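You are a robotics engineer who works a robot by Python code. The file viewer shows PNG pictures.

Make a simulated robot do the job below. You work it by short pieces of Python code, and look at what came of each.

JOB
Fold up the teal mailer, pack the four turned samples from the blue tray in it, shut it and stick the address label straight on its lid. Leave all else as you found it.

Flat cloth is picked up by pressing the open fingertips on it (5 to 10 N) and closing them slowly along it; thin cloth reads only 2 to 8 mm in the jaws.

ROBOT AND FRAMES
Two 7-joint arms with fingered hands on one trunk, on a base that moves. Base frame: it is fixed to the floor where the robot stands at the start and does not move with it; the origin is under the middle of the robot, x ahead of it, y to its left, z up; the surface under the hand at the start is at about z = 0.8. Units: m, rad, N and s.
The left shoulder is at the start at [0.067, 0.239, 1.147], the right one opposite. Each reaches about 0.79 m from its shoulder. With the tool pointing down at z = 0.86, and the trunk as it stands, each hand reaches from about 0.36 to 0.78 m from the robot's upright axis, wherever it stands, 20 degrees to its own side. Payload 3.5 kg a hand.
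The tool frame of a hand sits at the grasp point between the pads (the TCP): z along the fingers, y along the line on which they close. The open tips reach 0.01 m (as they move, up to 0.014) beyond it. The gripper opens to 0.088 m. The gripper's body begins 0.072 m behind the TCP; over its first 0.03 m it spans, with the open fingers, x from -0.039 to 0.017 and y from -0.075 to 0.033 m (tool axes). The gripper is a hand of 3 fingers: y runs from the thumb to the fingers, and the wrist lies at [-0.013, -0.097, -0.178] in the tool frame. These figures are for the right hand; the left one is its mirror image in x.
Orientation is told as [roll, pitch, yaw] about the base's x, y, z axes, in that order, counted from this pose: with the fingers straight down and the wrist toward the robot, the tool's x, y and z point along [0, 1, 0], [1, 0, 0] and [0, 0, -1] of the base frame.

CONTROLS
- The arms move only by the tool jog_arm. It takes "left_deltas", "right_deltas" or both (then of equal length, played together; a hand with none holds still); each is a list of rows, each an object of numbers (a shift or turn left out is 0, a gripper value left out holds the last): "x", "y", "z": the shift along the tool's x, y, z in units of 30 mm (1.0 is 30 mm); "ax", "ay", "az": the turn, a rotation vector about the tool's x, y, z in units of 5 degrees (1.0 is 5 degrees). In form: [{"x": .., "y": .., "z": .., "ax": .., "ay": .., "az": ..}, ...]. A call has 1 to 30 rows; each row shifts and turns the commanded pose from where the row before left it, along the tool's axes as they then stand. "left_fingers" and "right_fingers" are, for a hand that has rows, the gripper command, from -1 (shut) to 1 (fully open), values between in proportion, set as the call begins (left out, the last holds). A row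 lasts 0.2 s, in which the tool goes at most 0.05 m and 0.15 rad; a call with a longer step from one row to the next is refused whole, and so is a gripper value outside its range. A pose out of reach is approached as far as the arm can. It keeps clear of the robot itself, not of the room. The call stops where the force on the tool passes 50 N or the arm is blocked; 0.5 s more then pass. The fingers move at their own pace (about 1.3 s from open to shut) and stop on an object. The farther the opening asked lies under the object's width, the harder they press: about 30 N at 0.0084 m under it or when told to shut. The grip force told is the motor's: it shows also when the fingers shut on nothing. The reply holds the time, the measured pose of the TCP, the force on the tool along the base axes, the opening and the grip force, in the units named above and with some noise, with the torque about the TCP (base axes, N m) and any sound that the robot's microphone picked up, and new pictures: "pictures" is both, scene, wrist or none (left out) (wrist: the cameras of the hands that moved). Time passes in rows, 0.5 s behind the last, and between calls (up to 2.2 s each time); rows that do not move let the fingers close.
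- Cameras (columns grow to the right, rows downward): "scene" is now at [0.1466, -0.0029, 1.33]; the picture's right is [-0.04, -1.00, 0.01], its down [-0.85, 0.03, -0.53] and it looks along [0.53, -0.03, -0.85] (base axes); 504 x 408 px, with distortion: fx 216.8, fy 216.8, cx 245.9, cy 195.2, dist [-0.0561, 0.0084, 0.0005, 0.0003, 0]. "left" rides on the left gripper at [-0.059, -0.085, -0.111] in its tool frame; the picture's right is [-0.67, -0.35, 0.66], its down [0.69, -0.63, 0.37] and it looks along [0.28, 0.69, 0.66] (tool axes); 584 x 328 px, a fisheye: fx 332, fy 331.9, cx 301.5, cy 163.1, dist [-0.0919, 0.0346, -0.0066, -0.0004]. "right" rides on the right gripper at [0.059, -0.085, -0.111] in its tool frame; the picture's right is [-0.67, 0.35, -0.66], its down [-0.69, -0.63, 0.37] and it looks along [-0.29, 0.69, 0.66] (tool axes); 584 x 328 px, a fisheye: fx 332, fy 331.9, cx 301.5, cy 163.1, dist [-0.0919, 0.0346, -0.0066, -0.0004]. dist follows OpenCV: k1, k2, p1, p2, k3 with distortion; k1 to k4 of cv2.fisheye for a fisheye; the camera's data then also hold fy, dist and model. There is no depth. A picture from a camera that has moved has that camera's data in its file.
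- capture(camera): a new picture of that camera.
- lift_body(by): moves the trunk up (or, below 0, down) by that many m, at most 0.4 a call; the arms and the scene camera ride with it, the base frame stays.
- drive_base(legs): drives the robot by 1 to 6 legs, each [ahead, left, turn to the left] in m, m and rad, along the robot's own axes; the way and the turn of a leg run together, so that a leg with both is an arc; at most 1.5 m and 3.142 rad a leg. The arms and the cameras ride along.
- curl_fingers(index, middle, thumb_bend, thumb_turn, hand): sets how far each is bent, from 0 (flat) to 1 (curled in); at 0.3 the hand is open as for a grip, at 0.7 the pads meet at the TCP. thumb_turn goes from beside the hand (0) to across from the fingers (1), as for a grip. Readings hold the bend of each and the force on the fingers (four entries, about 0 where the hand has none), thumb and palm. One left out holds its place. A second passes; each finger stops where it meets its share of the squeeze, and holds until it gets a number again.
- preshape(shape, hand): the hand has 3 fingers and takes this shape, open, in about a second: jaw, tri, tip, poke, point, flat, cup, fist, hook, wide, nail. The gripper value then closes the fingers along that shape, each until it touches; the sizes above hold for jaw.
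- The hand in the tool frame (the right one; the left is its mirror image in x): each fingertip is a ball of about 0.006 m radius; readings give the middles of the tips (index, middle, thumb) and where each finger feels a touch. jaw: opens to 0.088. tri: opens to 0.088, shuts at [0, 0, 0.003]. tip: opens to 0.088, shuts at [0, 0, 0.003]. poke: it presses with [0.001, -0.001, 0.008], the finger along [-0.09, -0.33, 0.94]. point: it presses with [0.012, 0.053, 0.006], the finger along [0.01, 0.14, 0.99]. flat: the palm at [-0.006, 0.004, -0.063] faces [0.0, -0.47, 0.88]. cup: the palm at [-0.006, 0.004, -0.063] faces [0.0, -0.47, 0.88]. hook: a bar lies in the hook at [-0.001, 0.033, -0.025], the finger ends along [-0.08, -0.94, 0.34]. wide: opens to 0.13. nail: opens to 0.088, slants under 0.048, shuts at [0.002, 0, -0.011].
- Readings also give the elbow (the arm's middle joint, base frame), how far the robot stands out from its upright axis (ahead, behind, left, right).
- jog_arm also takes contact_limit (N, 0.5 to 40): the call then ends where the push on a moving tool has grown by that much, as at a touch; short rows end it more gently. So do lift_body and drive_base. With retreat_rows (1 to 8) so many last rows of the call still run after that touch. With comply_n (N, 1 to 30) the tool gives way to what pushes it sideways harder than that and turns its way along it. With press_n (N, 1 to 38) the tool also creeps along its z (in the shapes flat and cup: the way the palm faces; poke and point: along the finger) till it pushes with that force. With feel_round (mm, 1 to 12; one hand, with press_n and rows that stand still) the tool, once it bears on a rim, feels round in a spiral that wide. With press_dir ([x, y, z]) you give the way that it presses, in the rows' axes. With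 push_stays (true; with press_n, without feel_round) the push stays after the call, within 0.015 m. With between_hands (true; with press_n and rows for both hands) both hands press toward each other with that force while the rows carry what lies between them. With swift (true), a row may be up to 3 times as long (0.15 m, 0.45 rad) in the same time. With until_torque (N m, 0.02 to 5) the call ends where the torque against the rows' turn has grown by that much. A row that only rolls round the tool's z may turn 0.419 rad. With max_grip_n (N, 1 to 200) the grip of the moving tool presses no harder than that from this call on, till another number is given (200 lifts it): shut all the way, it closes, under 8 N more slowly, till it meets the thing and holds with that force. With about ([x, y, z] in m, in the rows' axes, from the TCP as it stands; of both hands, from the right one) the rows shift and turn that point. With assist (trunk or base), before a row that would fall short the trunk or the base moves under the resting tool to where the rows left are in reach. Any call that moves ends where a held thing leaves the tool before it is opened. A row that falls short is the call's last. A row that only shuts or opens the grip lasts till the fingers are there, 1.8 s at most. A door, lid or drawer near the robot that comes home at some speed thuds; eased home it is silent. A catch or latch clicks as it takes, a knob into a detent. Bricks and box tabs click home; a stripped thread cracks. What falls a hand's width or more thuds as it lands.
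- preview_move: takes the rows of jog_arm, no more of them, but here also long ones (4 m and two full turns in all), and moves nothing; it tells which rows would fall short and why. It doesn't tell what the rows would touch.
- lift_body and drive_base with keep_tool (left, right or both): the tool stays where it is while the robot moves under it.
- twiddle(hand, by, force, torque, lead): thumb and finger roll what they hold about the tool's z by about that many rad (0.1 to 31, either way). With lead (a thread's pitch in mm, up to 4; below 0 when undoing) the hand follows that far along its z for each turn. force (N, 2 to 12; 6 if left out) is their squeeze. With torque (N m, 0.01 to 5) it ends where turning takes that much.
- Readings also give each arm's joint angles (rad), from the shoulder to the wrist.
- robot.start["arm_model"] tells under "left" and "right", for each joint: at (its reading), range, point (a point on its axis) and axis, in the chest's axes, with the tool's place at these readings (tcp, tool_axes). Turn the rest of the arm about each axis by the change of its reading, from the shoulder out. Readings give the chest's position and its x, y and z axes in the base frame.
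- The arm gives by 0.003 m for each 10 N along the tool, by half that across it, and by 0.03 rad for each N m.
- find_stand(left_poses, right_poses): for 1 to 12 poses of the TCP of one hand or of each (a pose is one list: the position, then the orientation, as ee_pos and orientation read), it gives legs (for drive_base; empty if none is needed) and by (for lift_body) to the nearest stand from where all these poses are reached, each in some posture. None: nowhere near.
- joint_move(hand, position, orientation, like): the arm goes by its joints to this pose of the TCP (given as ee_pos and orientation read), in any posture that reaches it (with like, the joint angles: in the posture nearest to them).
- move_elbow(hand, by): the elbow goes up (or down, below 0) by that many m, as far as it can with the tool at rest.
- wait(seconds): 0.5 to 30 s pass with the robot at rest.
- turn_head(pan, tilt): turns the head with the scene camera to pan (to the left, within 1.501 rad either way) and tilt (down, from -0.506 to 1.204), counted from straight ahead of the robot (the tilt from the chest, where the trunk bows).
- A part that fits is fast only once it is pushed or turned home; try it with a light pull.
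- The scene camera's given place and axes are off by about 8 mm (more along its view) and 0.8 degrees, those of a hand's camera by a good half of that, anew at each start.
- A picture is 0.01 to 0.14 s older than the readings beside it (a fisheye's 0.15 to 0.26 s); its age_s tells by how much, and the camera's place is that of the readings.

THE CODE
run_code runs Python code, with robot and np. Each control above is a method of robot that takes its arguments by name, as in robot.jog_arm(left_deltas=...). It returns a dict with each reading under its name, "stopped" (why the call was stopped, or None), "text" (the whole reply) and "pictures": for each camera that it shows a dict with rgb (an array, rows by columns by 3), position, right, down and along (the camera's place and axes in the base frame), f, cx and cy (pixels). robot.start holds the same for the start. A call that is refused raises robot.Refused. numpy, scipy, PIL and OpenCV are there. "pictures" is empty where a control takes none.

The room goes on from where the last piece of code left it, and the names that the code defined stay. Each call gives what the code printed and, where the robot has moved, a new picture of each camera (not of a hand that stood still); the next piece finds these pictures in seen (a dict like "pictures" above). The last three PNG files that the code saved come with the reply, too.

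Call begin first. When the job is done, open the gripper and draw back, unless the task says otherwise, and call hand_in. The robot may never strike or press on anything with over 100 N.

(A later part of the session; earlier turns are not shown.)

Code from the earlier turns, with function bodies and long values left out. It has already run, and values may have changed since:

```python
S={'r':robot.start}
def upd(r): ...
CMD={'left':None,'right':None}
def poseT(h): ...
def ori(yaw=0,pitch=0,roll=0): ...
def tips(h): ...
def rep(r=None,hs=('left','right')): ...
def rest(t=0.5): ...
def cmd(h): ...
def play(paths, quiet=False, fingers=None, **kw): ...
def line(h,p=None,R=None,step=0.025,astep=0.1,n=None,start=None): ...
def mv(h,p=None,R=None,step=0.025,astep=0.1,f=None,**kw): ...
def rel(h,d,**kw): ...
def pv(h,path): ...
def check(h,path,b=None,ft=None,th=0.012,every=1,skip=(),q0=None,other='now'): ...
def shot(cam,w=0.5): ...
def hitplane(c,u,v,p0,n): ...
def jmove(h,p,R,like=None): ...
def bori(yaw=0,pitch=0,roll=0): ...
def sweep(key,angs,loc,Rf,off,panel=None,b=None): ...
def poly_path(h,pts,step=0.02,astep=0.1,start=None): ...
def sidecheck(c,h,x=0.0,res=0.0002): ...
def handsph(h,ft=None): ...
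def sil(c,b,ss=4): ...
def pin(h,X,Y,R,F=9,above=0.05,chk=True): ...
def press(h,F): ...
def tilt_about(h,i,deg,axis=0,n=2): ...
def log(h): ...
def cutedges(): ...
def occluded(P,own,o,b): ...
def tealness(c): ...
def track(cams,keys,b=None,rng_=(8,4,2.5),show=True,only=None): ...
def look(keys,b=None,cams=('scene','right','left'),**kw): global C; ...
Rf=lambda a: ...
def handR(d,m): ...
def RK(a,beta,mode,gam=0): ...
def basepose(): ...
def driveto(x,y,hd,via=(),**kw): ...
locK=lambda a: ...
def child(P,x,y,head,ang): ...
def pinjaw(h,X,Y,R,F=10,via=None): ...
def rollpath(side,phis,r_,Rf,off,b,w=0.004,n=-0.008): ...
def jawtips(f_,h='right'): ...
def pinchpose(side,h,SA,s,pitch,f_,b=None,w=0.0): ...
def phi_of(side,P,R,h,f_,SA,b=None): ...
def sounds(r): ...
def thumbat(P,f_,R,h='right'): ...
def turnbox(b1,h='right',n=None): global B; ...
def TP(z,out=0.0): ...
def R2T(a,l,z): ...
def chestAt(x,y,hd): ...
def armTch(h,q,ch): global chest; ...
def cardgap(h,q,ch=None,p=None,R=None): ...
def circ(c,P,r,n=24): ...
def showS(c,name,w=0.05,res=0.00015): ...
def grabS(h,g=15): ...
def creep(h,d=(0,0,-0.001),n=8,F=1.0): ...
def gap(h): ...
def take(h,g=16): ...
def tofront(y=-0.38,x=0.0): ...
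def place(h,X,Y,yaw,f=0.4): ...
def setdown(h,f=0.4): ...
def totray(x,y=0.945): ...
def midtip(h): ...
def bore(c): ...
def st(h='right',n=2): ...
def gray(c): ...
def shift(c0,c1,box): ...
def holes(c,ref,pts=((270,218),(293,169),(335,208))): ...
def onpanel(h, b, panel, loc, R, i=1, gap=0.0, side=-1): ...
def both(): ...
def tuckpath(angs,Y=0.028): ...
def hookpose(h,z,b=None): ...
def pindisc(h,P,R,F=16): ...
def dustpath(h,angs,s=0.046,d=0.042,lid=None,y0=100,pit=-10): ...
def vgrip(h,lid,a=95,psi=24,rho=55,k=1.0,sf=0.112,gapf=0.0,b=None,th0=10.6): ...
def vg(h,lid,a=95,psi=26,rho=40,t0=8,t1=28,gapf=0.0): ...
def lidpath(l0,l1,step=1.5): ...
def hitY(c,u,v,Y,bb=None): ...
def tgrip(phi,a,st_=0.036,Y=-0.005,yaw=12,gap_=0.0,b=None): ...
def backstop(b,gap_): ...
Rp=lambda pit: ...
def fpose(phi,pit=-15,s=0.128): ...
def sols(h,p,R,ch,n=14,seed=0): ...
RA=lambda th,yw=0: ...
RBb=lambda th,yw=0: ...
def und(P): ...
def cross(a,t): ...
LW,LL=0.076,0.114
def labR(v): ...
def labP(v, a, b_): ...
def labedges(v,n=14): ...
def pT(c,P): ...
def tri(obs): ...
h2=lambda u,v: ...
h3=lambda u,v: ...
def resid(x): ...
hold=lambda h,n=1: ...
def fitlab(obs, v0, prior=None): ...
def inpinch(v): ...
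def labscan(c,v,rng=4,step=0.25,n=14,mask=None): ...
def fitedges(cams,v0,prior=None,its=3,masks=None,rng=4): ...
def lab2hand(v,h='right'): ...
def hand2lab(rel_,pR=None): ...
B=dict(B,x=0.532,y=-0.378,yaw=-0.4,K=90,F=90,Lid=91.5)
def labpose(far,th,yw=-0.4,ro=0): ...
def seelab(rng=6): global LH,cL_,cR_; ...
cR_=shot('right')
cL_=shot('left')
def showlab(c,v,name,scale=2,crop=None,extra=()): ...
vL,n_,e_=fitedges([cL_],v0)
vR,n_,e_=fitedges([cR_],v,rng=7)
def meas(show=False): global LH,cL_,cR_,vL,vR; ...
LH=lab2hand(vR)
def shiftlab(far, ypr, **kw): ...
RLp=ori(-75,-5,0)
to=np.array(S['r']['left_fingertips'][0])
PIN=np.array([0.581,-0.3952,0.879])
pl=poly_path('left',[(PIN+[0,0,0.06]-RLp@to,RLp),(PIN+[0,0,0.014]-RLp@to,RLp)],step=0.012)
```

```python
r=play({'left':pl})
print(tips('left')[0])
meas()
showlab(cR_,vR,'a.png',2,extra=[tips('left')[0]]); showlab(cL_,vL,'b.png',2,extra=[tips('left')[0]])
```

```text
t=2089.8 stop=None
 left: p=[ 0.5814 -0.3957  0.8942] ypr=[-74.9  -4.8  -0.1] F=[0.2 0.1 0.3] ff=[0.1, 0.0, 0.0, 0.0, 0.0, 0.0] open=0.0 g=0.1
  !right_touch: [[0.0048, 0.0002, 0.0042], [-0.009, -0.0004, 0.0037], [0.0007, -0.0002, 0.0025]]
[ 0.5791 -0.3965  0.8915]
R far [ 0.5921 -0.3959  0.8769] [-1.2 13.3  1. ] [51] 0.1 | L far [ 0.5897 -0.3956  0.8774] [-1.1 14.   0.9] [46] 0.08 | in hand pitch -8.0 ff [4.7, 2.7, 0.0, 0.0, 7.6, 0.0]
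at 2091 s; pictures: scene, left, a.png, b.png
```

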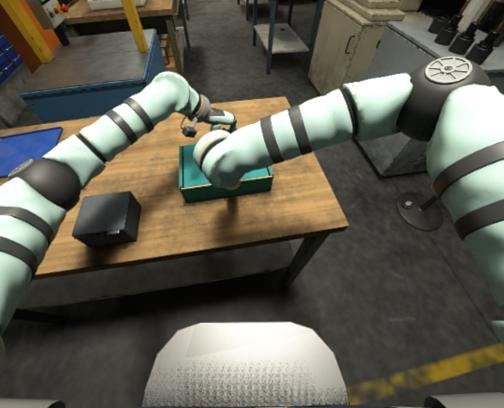

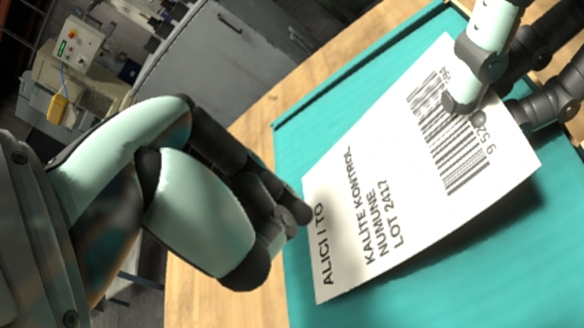

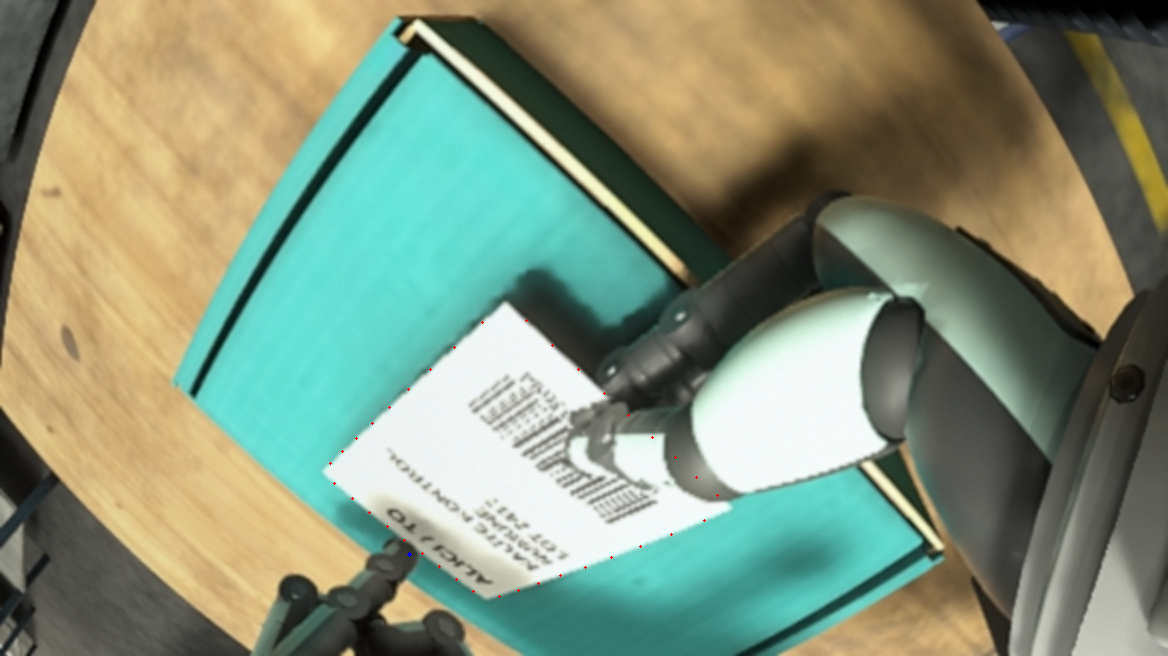

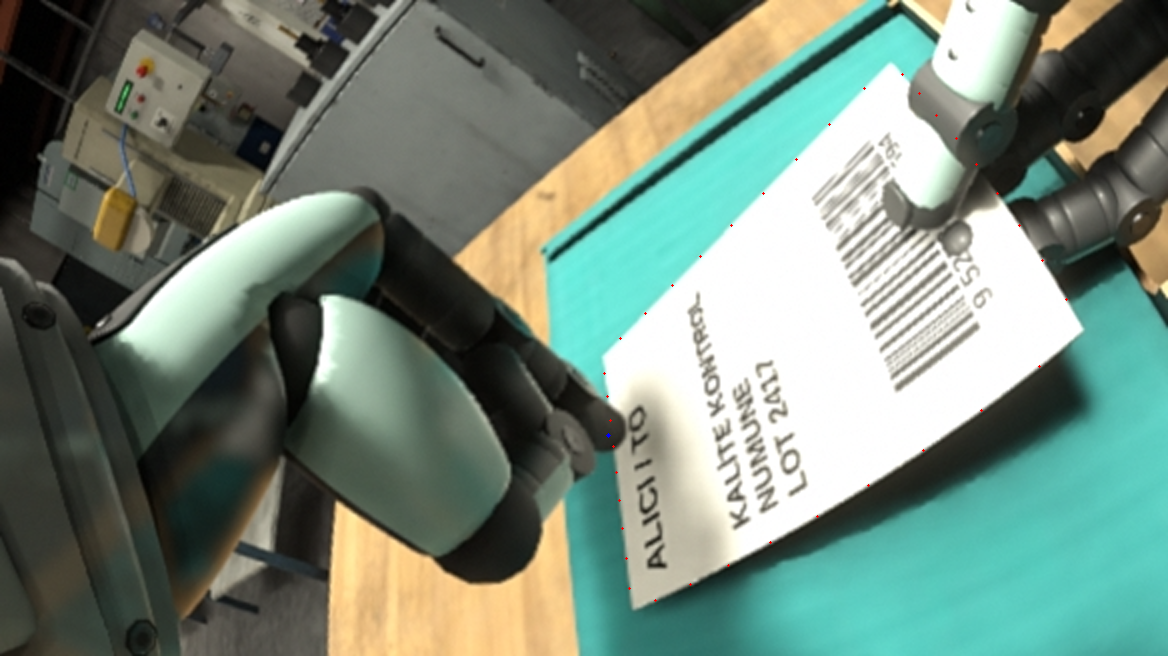

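```python
vm=(vR+vL)/2
r=shiftlab(labP(vm,LL/2,0),[-0.3,vm[4]+0.5,vm[5]],step=0.004,quiet=True); meas()
r=rel('left',[0.002,0,-0.003],quiet=True)
for i in range(10):
    r=rel('left',[0,0,-0.0007],quiet=True)
    fL=r['left_finger forces'][0]; print(np.round(tips('left')[0],4),fL)
    if fL>=0.25: break
meas()
showlab(cR_,vR,'a.png',2,extra=[tips('left')[0]]); showlab(cL_,vL,'b.png',2,extra=[tips('left')[0]])
```

```text
R far [ 0.5912 -0.3959  0.8779] [-0.2 13.8  1.2] [51] 0.11 | L far [ 0.5902 -0.3952  0.8774] [-0.1 14.3  0.9] [46] 0.11 | in hand pitch -8.2 ff [4.7, 2.8, 0.1, 0.0, 7.6, 0.0]
[ 0.5801 -0.3951  0.8889] 0.1
[ 0.58   -0.3951  0.8889] 0.0
[ 0.5805 -0.3962  0.8856] 0.0
[ 0.5805 -0.3975  0.8852] 0.0
[ 0.5811 -0.3962  0.8848] 0.0
[ 0.5811 -0.3963  0.8849] 0.0
[ 0.5807 -0.3959  0.8847] 1.1
R far [ 0.5905 -0.3955  0.8779] [-0.1 14.2  0.4] [46] 0.09 | L far [ 0.5898 -0.3942  0.8764] [ 0.  14.6  0.2] [38] 0.06 | in hand pitch -7.8 ff [4.4, 3.0, 0.1, 0.0, 7.2, 0.1]
at 2097 s; pictures: scene, left, a.png, b.png
```

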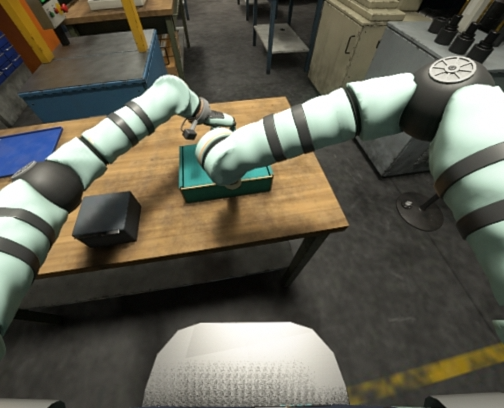

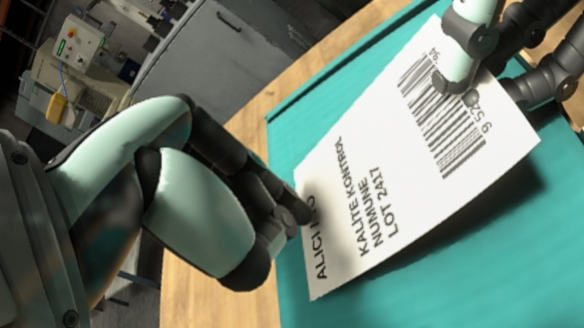

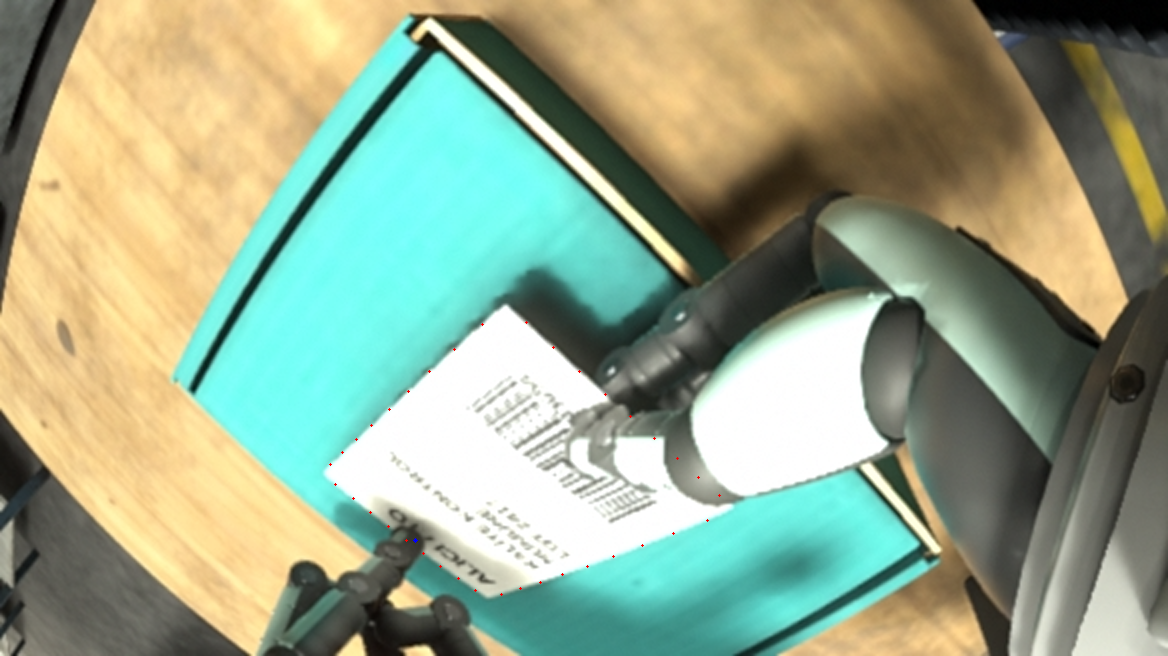

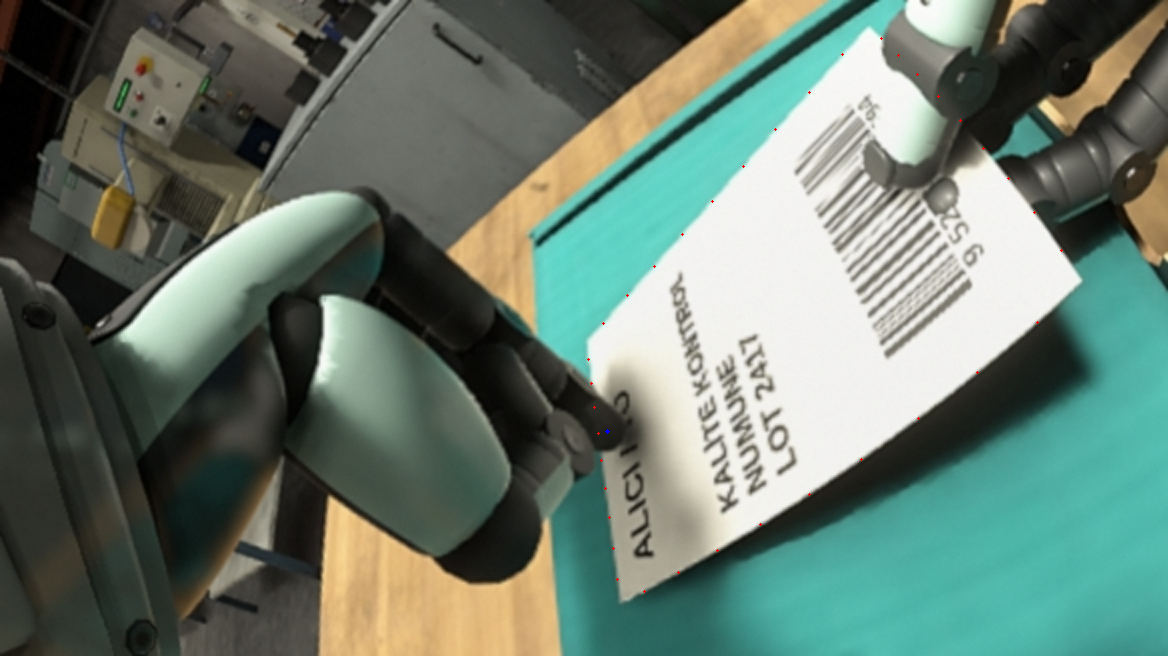

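```python
print(S['r']['left_finger forces'])
r=robot.curl_fingers(thumb_bend=0.55,hand='right'); upd(r); print(r['stopped'], r['text'][:200])
rest(0.8); rep()
print(tips('right'), S['r']['right_bend'])
meas()
showlab(cR_,vR,'a.png',2); showlab(cL_,vL,'b.png',2)
```

```text
[1.7, 0.0, 0.1, 0.1, 0.0, 0.0]
None time_s: 2098.5
left_ee_pos: [0.6694, -0.2182, 0.8862]
left_orientation: [-0.001, -0.084, -1.027]
left_contact_force: [0.5, -0.8, 1.6]
left_mean force: [0.68, -0.04, 1.86]
left_wrist_torque: [-0.01, 0.
t=2099.3 stop=None
 left: p=[ 0.583  -0.3945  0.8864] ypr=[-74.9  -4.8  -0.1] F=[0.2 0.8 1.1] ff=[1.3, 0.0, 0.1, 0.0, 0.0, 0.1] open=0.0 g=0.0
 right: p=[ 0.4874 -0.3935  0.9029] ypr=[179.3  68.    2.7] F=[ 0.2  0.4 -0.4] ff=[0.1, 0.1, 0.0, 0.1, 0.0, 0.0] open=0.0083 g=0.1
  !left_touch: [[-0.0033, 0.0038, 0.009], -, -]
[[ 0.4903 -0.3991  0.9001]
 [ 0.4903 -0.3842  0.8962]
 [ 0.4999 -0.3922  0.9219]] [0.7, 0.7, 0.68, 1.0]
R far [ 0.5895 -0.3951  0.8783] [-0.1 17.   0.3] [42] 0.07 | L far [ 0.5894 -0.3941  0.8763] [-0.2 17.3  0.2] [35] 0.08 | in hand pitch -5.0 ff [0.2, 0.0, 0.0, 0.0, 0.0, 0.0]
at 2100 s; pictures: scene, right, a.png, b.png
```

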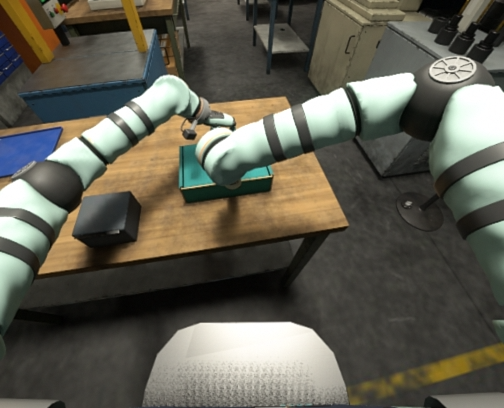

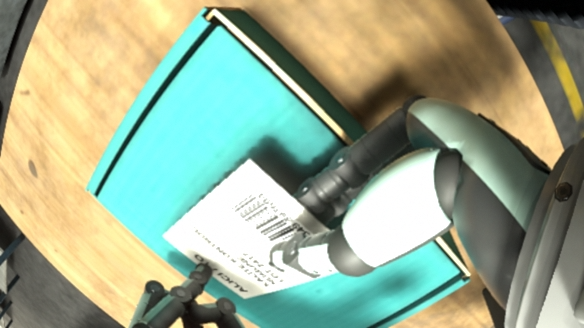

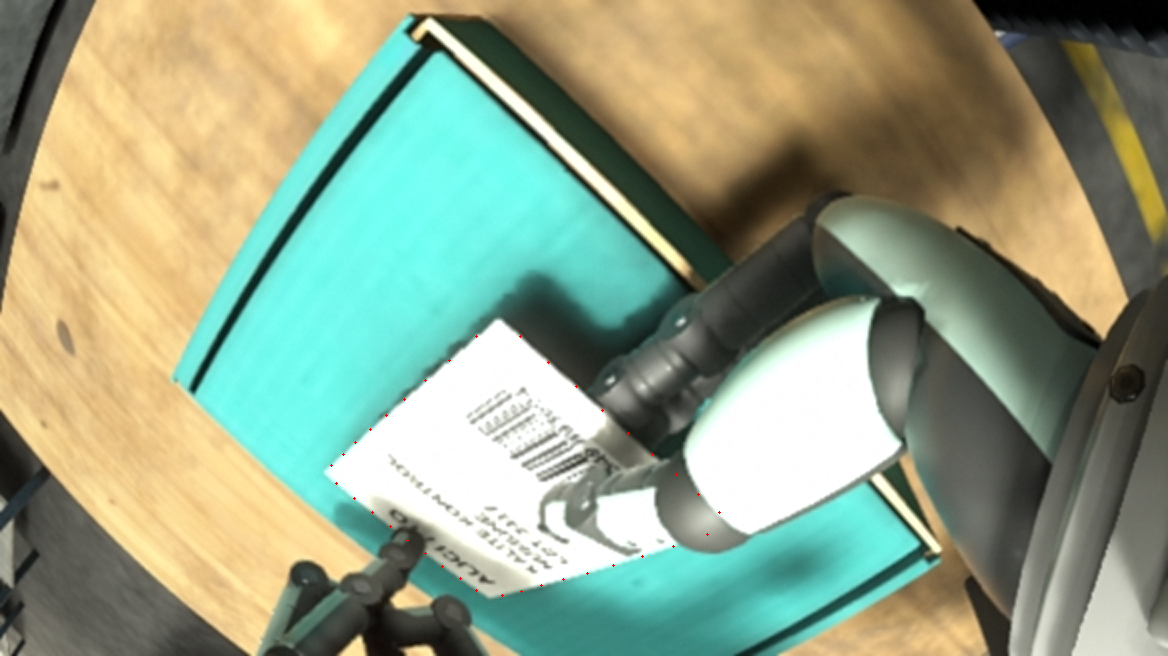

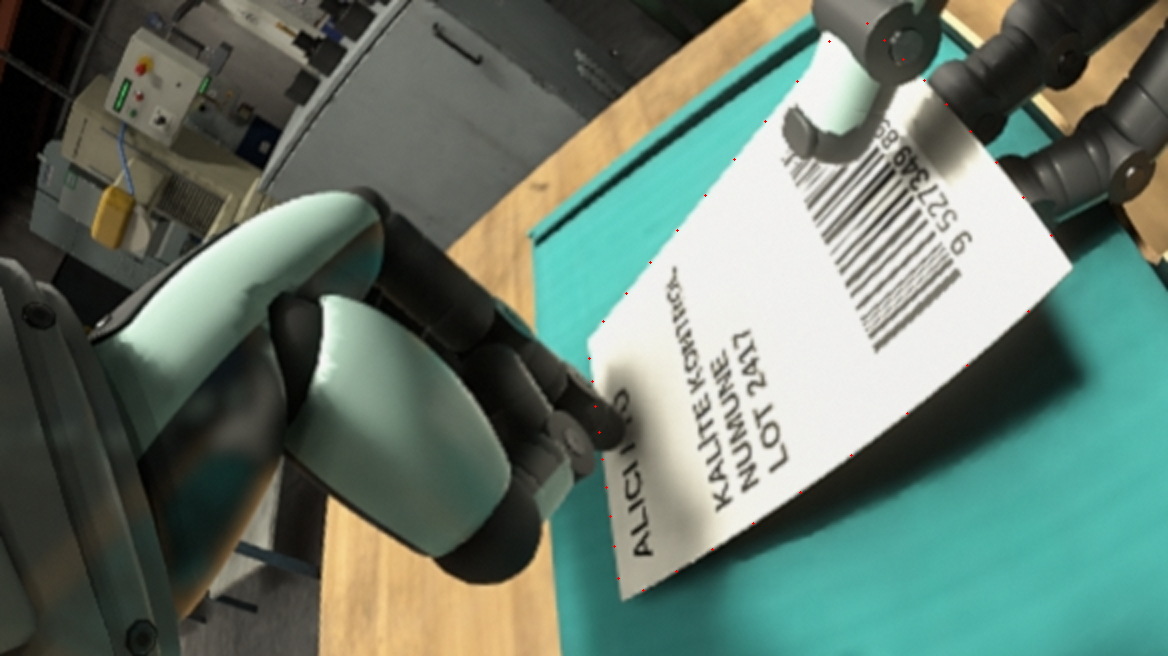

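```python
p,R=cmd('right'); print(p, poseT('right')[0])
d=np.array([-1,0,0.15])
pr=[(p+d*s,R) for s in (0.015,0.035,0.05)]
print(pv('right',pr)); check('right',pr,B,th=0.02)
r=play({'right':pr}); print(sounds(r), r['left_finger forces'])
cR_=shot('right'); cL_=shot('left')
v0=[0.533,-0.395,0.8755,-0.2,-1.5,0]
vR,n1,e1=fitedges([cR_],v0,rng=7); vL,n2,e2=fitedges([cL_],v0,rng=7); print(np.round(vR,4),n1,e1,np.round(vL,4),n2,e2)
showlab(cR_,vR,'a.png',2); showlab(cL_,vL,'b.png',2)
```

```text
[ 0.4875 -0.3928  0.9029] [ 0.4874 -0.3935  0.903 ]
every row is in reach
right ikerr 0.0 q [ 1.9   0.48 -1.73  1.9   1.48 -1.46 -0.84] {'F': (6, 'middle2', 0), 'Lid': (10, 'middle2', 0), 'Tuck': (11, 'middle2', 0)}
t=2101.3 stop=None
 right: p=[ 0.4387 -0.3927  0.9107] ypr=[179.3  68.1   2.6] F=[-0.8 -0.4 -0.3] ff=[0.0, 0.0, 0.0, 0.0, 0.1, 0.1] open=0.0117 g=0.1
[] [0.0, 0.0, 0.1, 0.0, 0.0, 0.0]
[ 0.532  -0.3962  0.8778 -0.3054 -1.3012 -0.0373] [49] 0.09 [ 0.5324 -0.395   0.876  -0.3954 -1.2085  0.2115] [49] 0.07
at 2102 s; pictures: scene, right, a.png, b.png
```

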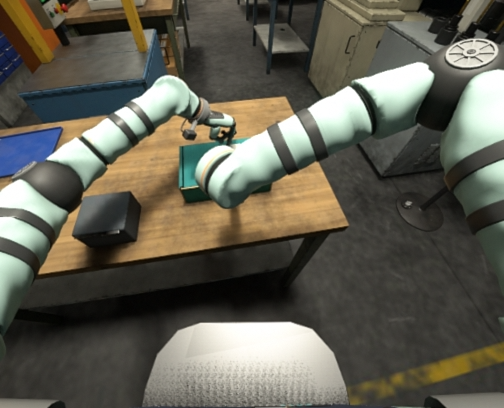

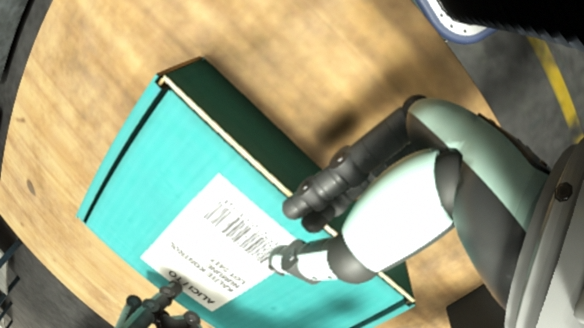

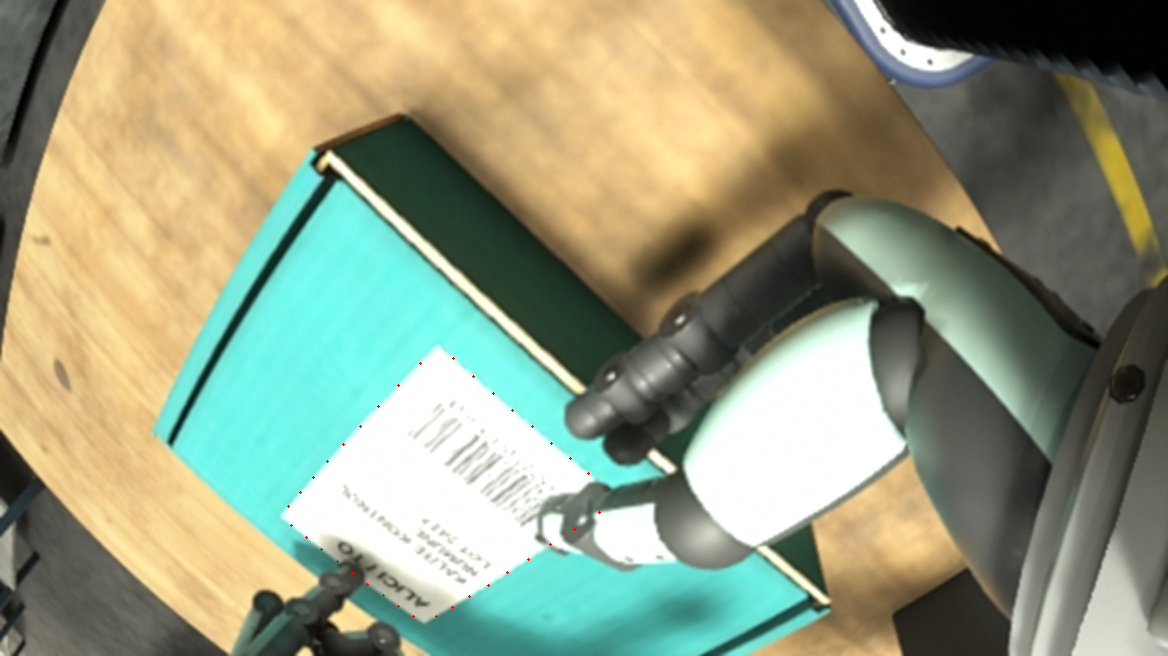

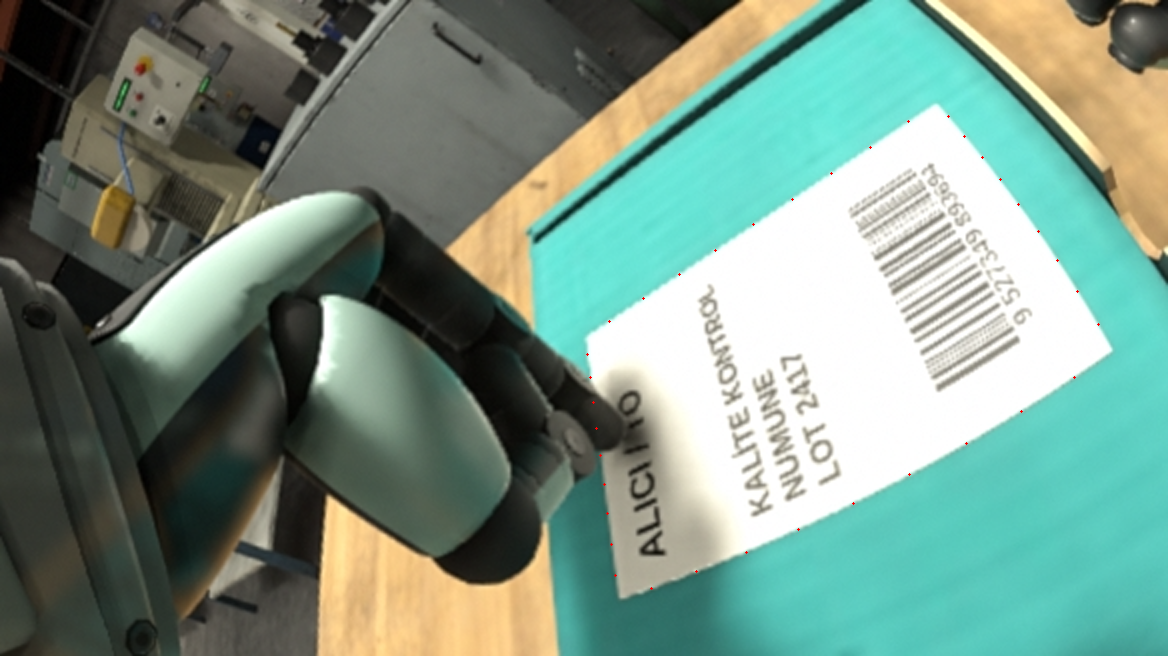

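```python
def pressdown(F,n=10,h='left'):
    p,R=cmd(h); pd=(R.T@np.array([0,0,-1.0])).round(4).tolist()
    r=robot.jog_arm(**{h+'_deltas':[{}]*n},press_n=F,press_dir=pd); upd(r); CMD[h]=None
    print('press',F,'tip',np.round(tips(h)[0],4),'ff',r[h+'_finger forces'][0],'F',r.get(h+'_mean force'),r['stopped'],sounds(r))
    return r
def labnow(show=True):
    global cR_,cL_,vR,vL
    cR_=shot('right',0.5); cL_=shot('left',0.5)
    vR,n1,e1=fitedges([cR_],vR,rng=5); vL,n2,e2=fitedges([cL_],vL,rng=5); print('R',np.round(vR,4),n1,e1,'L',np.round(vL,4),n2,e2)
    if show: showlab(cR_,vR,'a.png',2); showlab(cL_,vL,'b.png',2)
r=pressdown(2,8)
r=pressdown(6,12)
labnow()
```

```text
press 2 tip [ 0.5814 -0.3957  0.8821] ff 2.4 F [0.0, 0.07, 1.77] None []
press 6 tip [ 0.5767 -0.3882  0.8817] ff 2.9 F [0.59, -0.76, 4.66] None []
R [ 0.5328 -0.3966  0.8767 -0.2746 -1.301   0.1143] [46] 0.09 L [ 0.532  -0.3944  0.8756 -0.3859 -1.1012  0.1505] [49] 0.06
at 2108 s; pictures: scene, left, a.png, b.png
```

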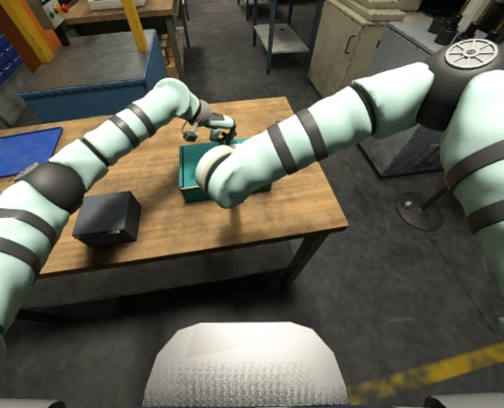

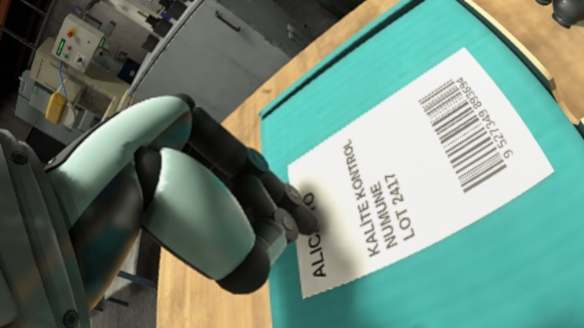

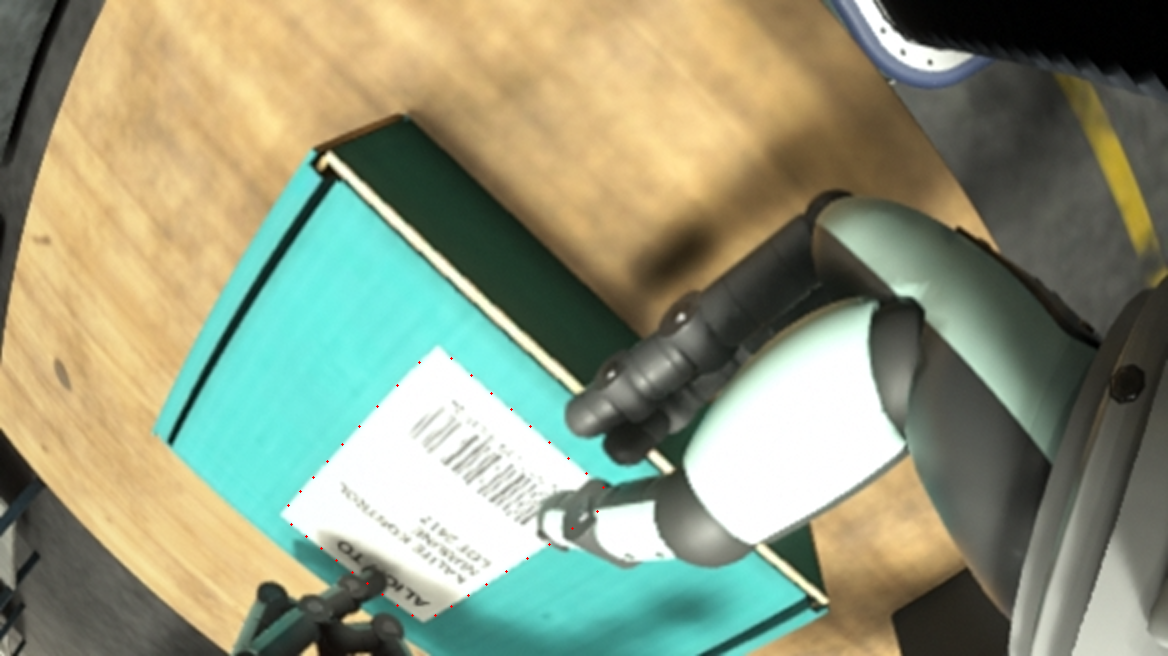

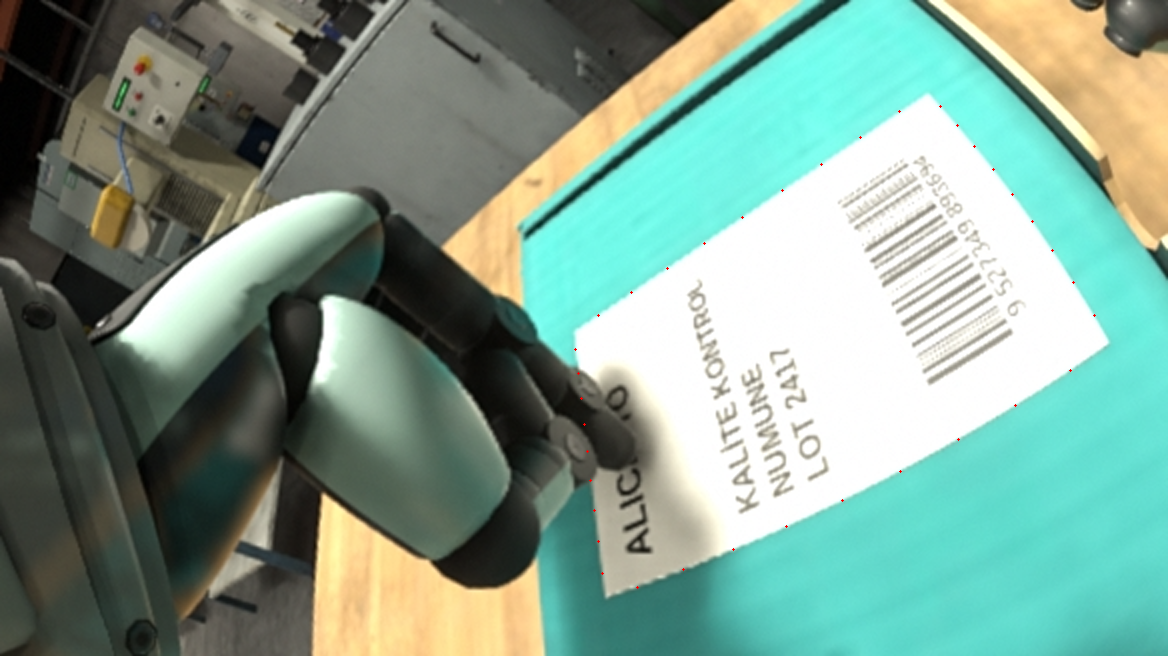

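```python
r=rel('left',[0,0,0.03],step=0.008,quiet=True)
pr=line('right',[0.40,-0.47,0.94],RBb(25,15)); print(pv('right',pr)); check('right',pr,B,th=0.03)
r=play({'right':pr})
r=rel('left',[0,0,0.02],quiet=True)
r=upd(robot.preshape(shape='jaw',hand='left')); rest(1.0); CMD['left']=None
r=play({'left':hold('left',8)},fingers={'left':-1},max_grip_n=15)
print(np.round(r['left_fingertips'],4))
labnow()
```

```text
every row is in reach
right ikerr 0.0 q [ 1.85  0.94 -1.69  2.25  1.41 -1.25 -1.34] {}
t=2110.5 stop=None
 right: p=[ 0.3997 -0.4699  0.939 ] ypr=[-164.7   65.1   -0.1] F=[ 0.9  0.6 -0.4] ff=[0.1, 0.0, 0.0, 0.1, 0.0, 0.0] open=0.0125 g=0.0
t=2118.1 stop=None
 left: p=[ 0.5825 -0.3947  0.9309] ypr=[-75.1  -4.8  -0.2] F=[-0.2 -0.5  0. ] ff=[0.1, 0.0, 0.0, 0.0, 0.0, 0.1] open=0.0 g=15.3
[[-0.0022  0.0018  0.0032]
 [ 0.0098  0.0021  0.0026]
 [ 0.0024 -0.0026  0.002 ]]
R [ 0.5329 -0.3951  0.8754 -0.0834 -1.4795  0.5015] [56] 0.06 L [ 0.5312 -0.3933  0.8773 -0.3597 -1.1267  0.0272] [56] 0.06
at 2119 s; pictures: scene, right, left, a.png, b.png
```

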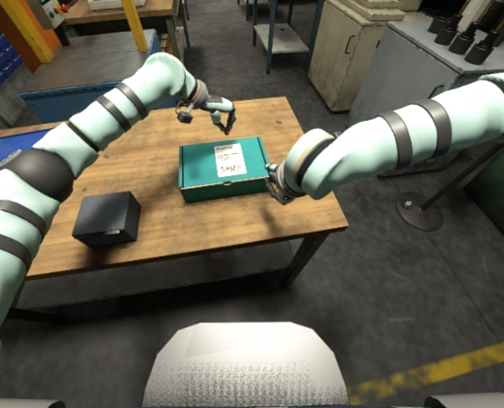

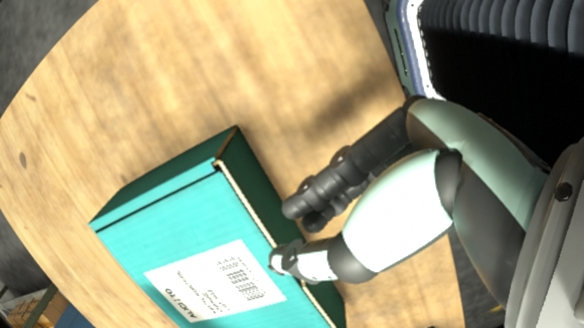

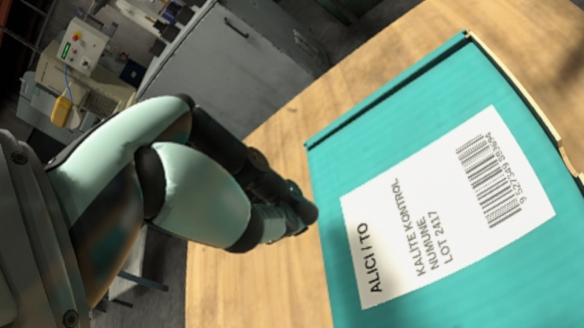

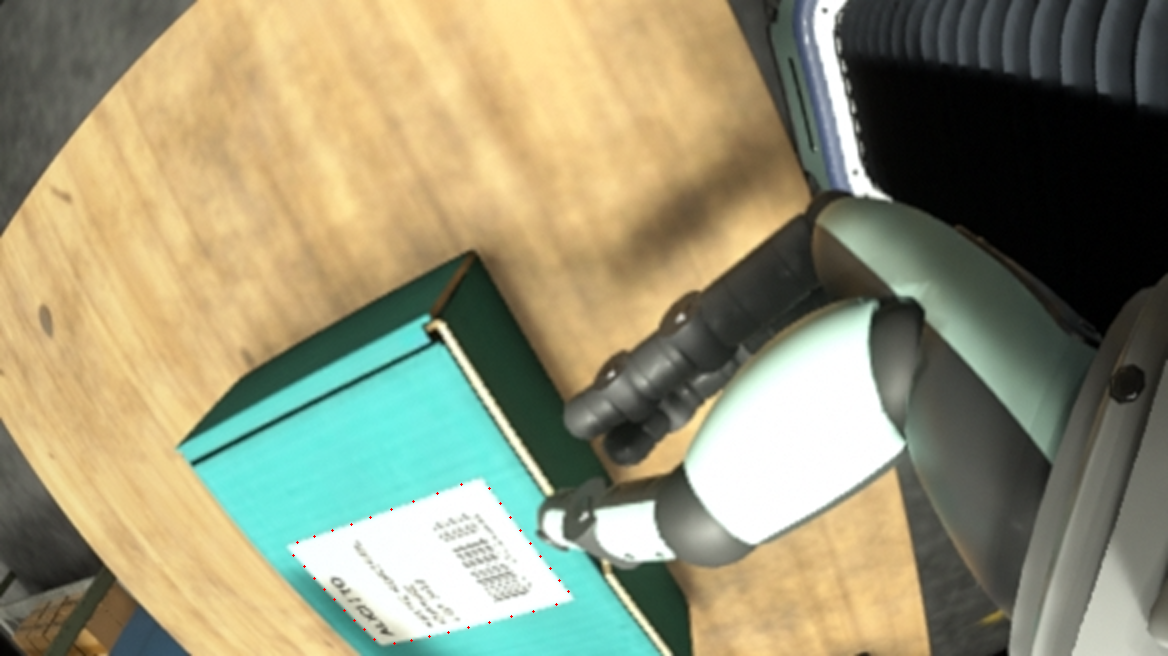

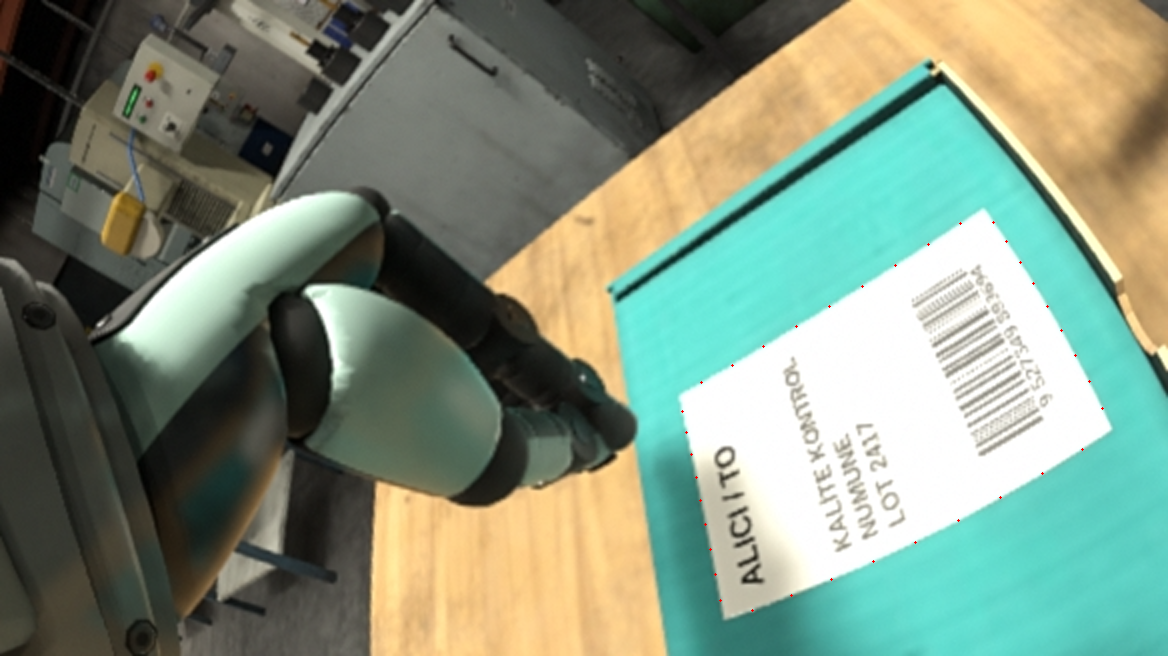

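```python
RLp=ori(-75,0,0)
tl=np.array([0.0035,0.0005,0.009])
def above(x,y,z=0.885):
    p,R=cmd('left'); tgt_=np.array([x,y,z])-RLp@tl
    path_=poly_path('left',[(np.array([p[0],p[1],max(p[2],tgt_[2]+0.004)]),R),(tgt_+[0,0,0.004],RLp),(tgt_-[0,0,0.003],RLp)],step=0.012)
    return play({'left':path_},quiet=True)
r=above(0.572,-0.395,0.883)
r=pressdown(3,8); r=pressdown(8,10); print(r['left_finger forces'])
labnow(False)
r=above(0.532,-0.395,0.883)
r=pressdown(2,8); r=pressdown(4,8); print(r['left_finger forces'])
labnow()
```

```text
press 3 tip [ 0.5655 -0.3919  0.884 ] ff 0.0 F [-0.3, -0.33, 2.22] None []
press 8 tip [ 0.5662 -0.3922  0.8831] ff 0.1 F [1.3, -0.65, 7.18] None []
[0.1, 0.1, 0.0, 0.0, 0.1, 0.0]
R [ 0.5312 -0.3962  0.8765  0.2987 -0.8607  0.1599] [49] 0.07 L [ 0.5308 -0.3944  0.8762 -0.3032 -1.3822  0.144 ] [49] 0.04
press 2 tip [ 0.5219 -0.3924  0.8847] ff 0.0 F [0.08, 0.22, 1.4] None []
press 4 tip [ 0.522  -0.3925  0.8845] ff 0.0 F [-0.46, 0.32, 3.38] None []
[0.0, 0.0, 0.0, 0.0, 0.1, 0.0]
R [ 0.5325 -0.3953  0.8751  0.0213 -1.6893  0.394 ] [45] 0.06 L [ 0.5304 -0.3946  0.8747 -0.3695 -1.4854  0.4424] [43] 0.06
at 2132 s; pictures: scene, left, a.png, b.png
```

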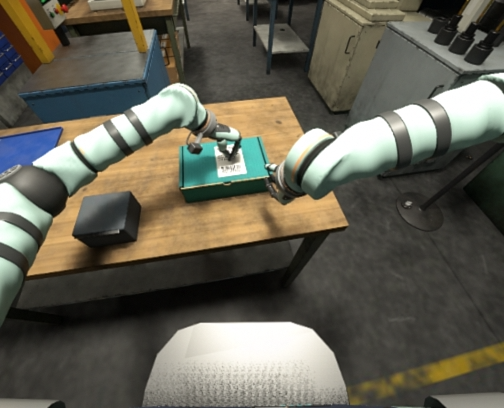

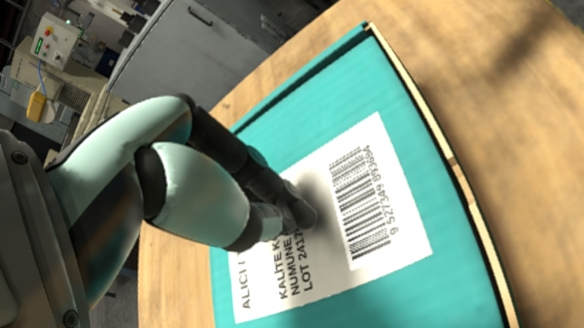

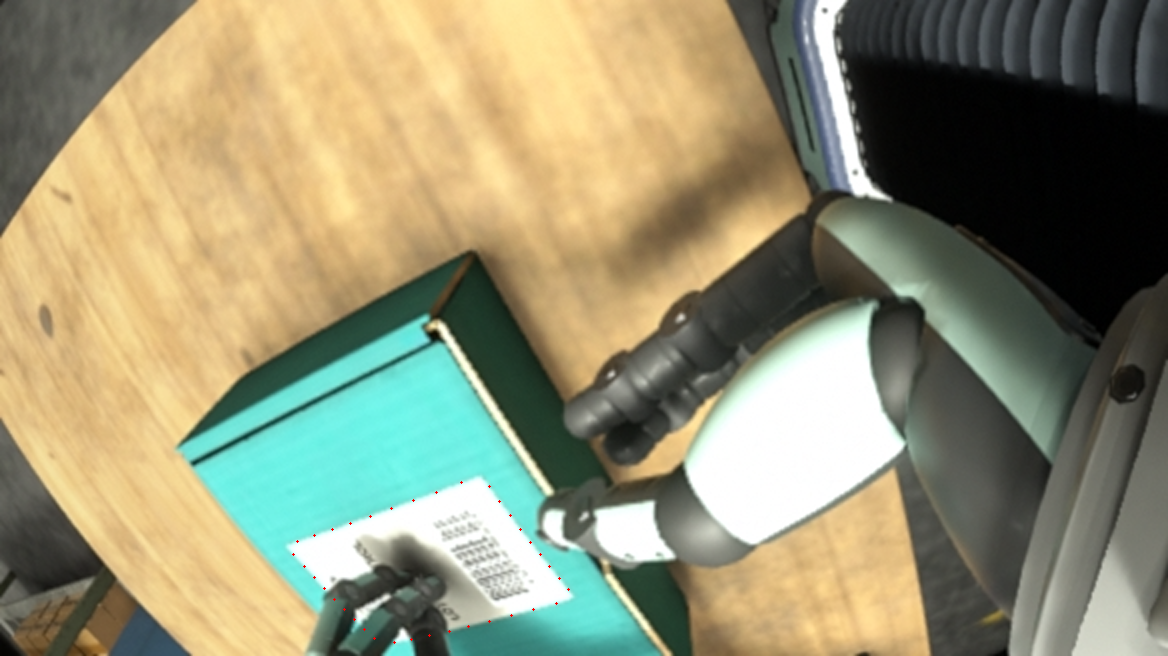

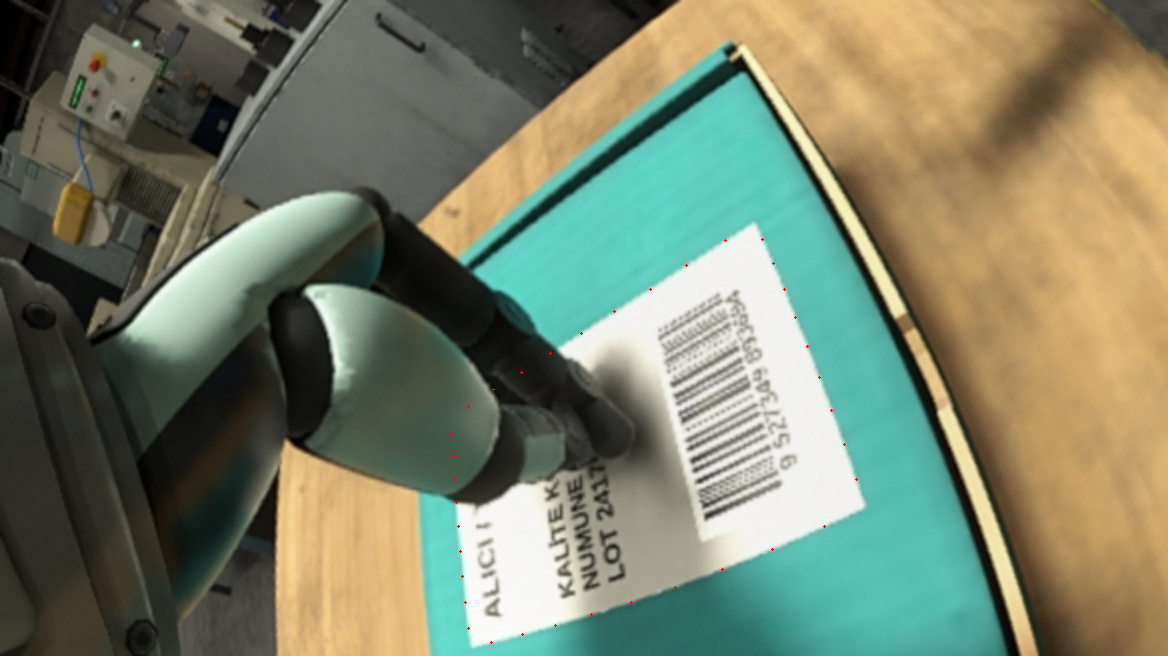

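```python
r=pressdown(8,12); labnow(False)
for (x_,y_,F_) in ((0.575,-0.371,7),(0.575,-0.420,7),(0.532,-0.420,7),(0.532,-0.371,7)):
    r=above(x_,y_,0.882); r=pressdown(F_,12)
labnow()
```

```text
press 8 tip [ 0.5226 -0.3924  0.883 ] ff 0.1 F [0.18, -0.36, 7.32] None []
R [ 0.532  -0.3962  0.8752 -0.0375 -1.5454  0.4022] [45] 0.04 L [ 0.532  -0.3928  0.8756 -0.3102 -1.4184  0.5109] [45] 0.05
press 7 tip [ 0.5685 -0.3678  0.885 ] ff 0.0 F [1.2, 0.46, 6.56] None []
press 7 tip [ 0.5667 -0.4162  0.8844] ff 0.0 F [1.15, -0.55, 6.51] None []
press 7 tip [ 0.5261 -0.4184  0.8829] ff 0.0 F [-0.18, 0.04, 6.01] None []
press 7 tip [ 0.5225 -0.3672  0.883 ] ff 0.0 F [0.37, 0.17, 6.55] None []
R [ 0.5316 -0.3964  0.8758  0.0042 -1.5367  0.2644] [48] 0.07 L [ 0.5324 -0.3937  0.8756 -0.3619 -1.4008  0.2576] [39] 0.08
at 2154 s; pictures: scene, left, a.png, b.png
```

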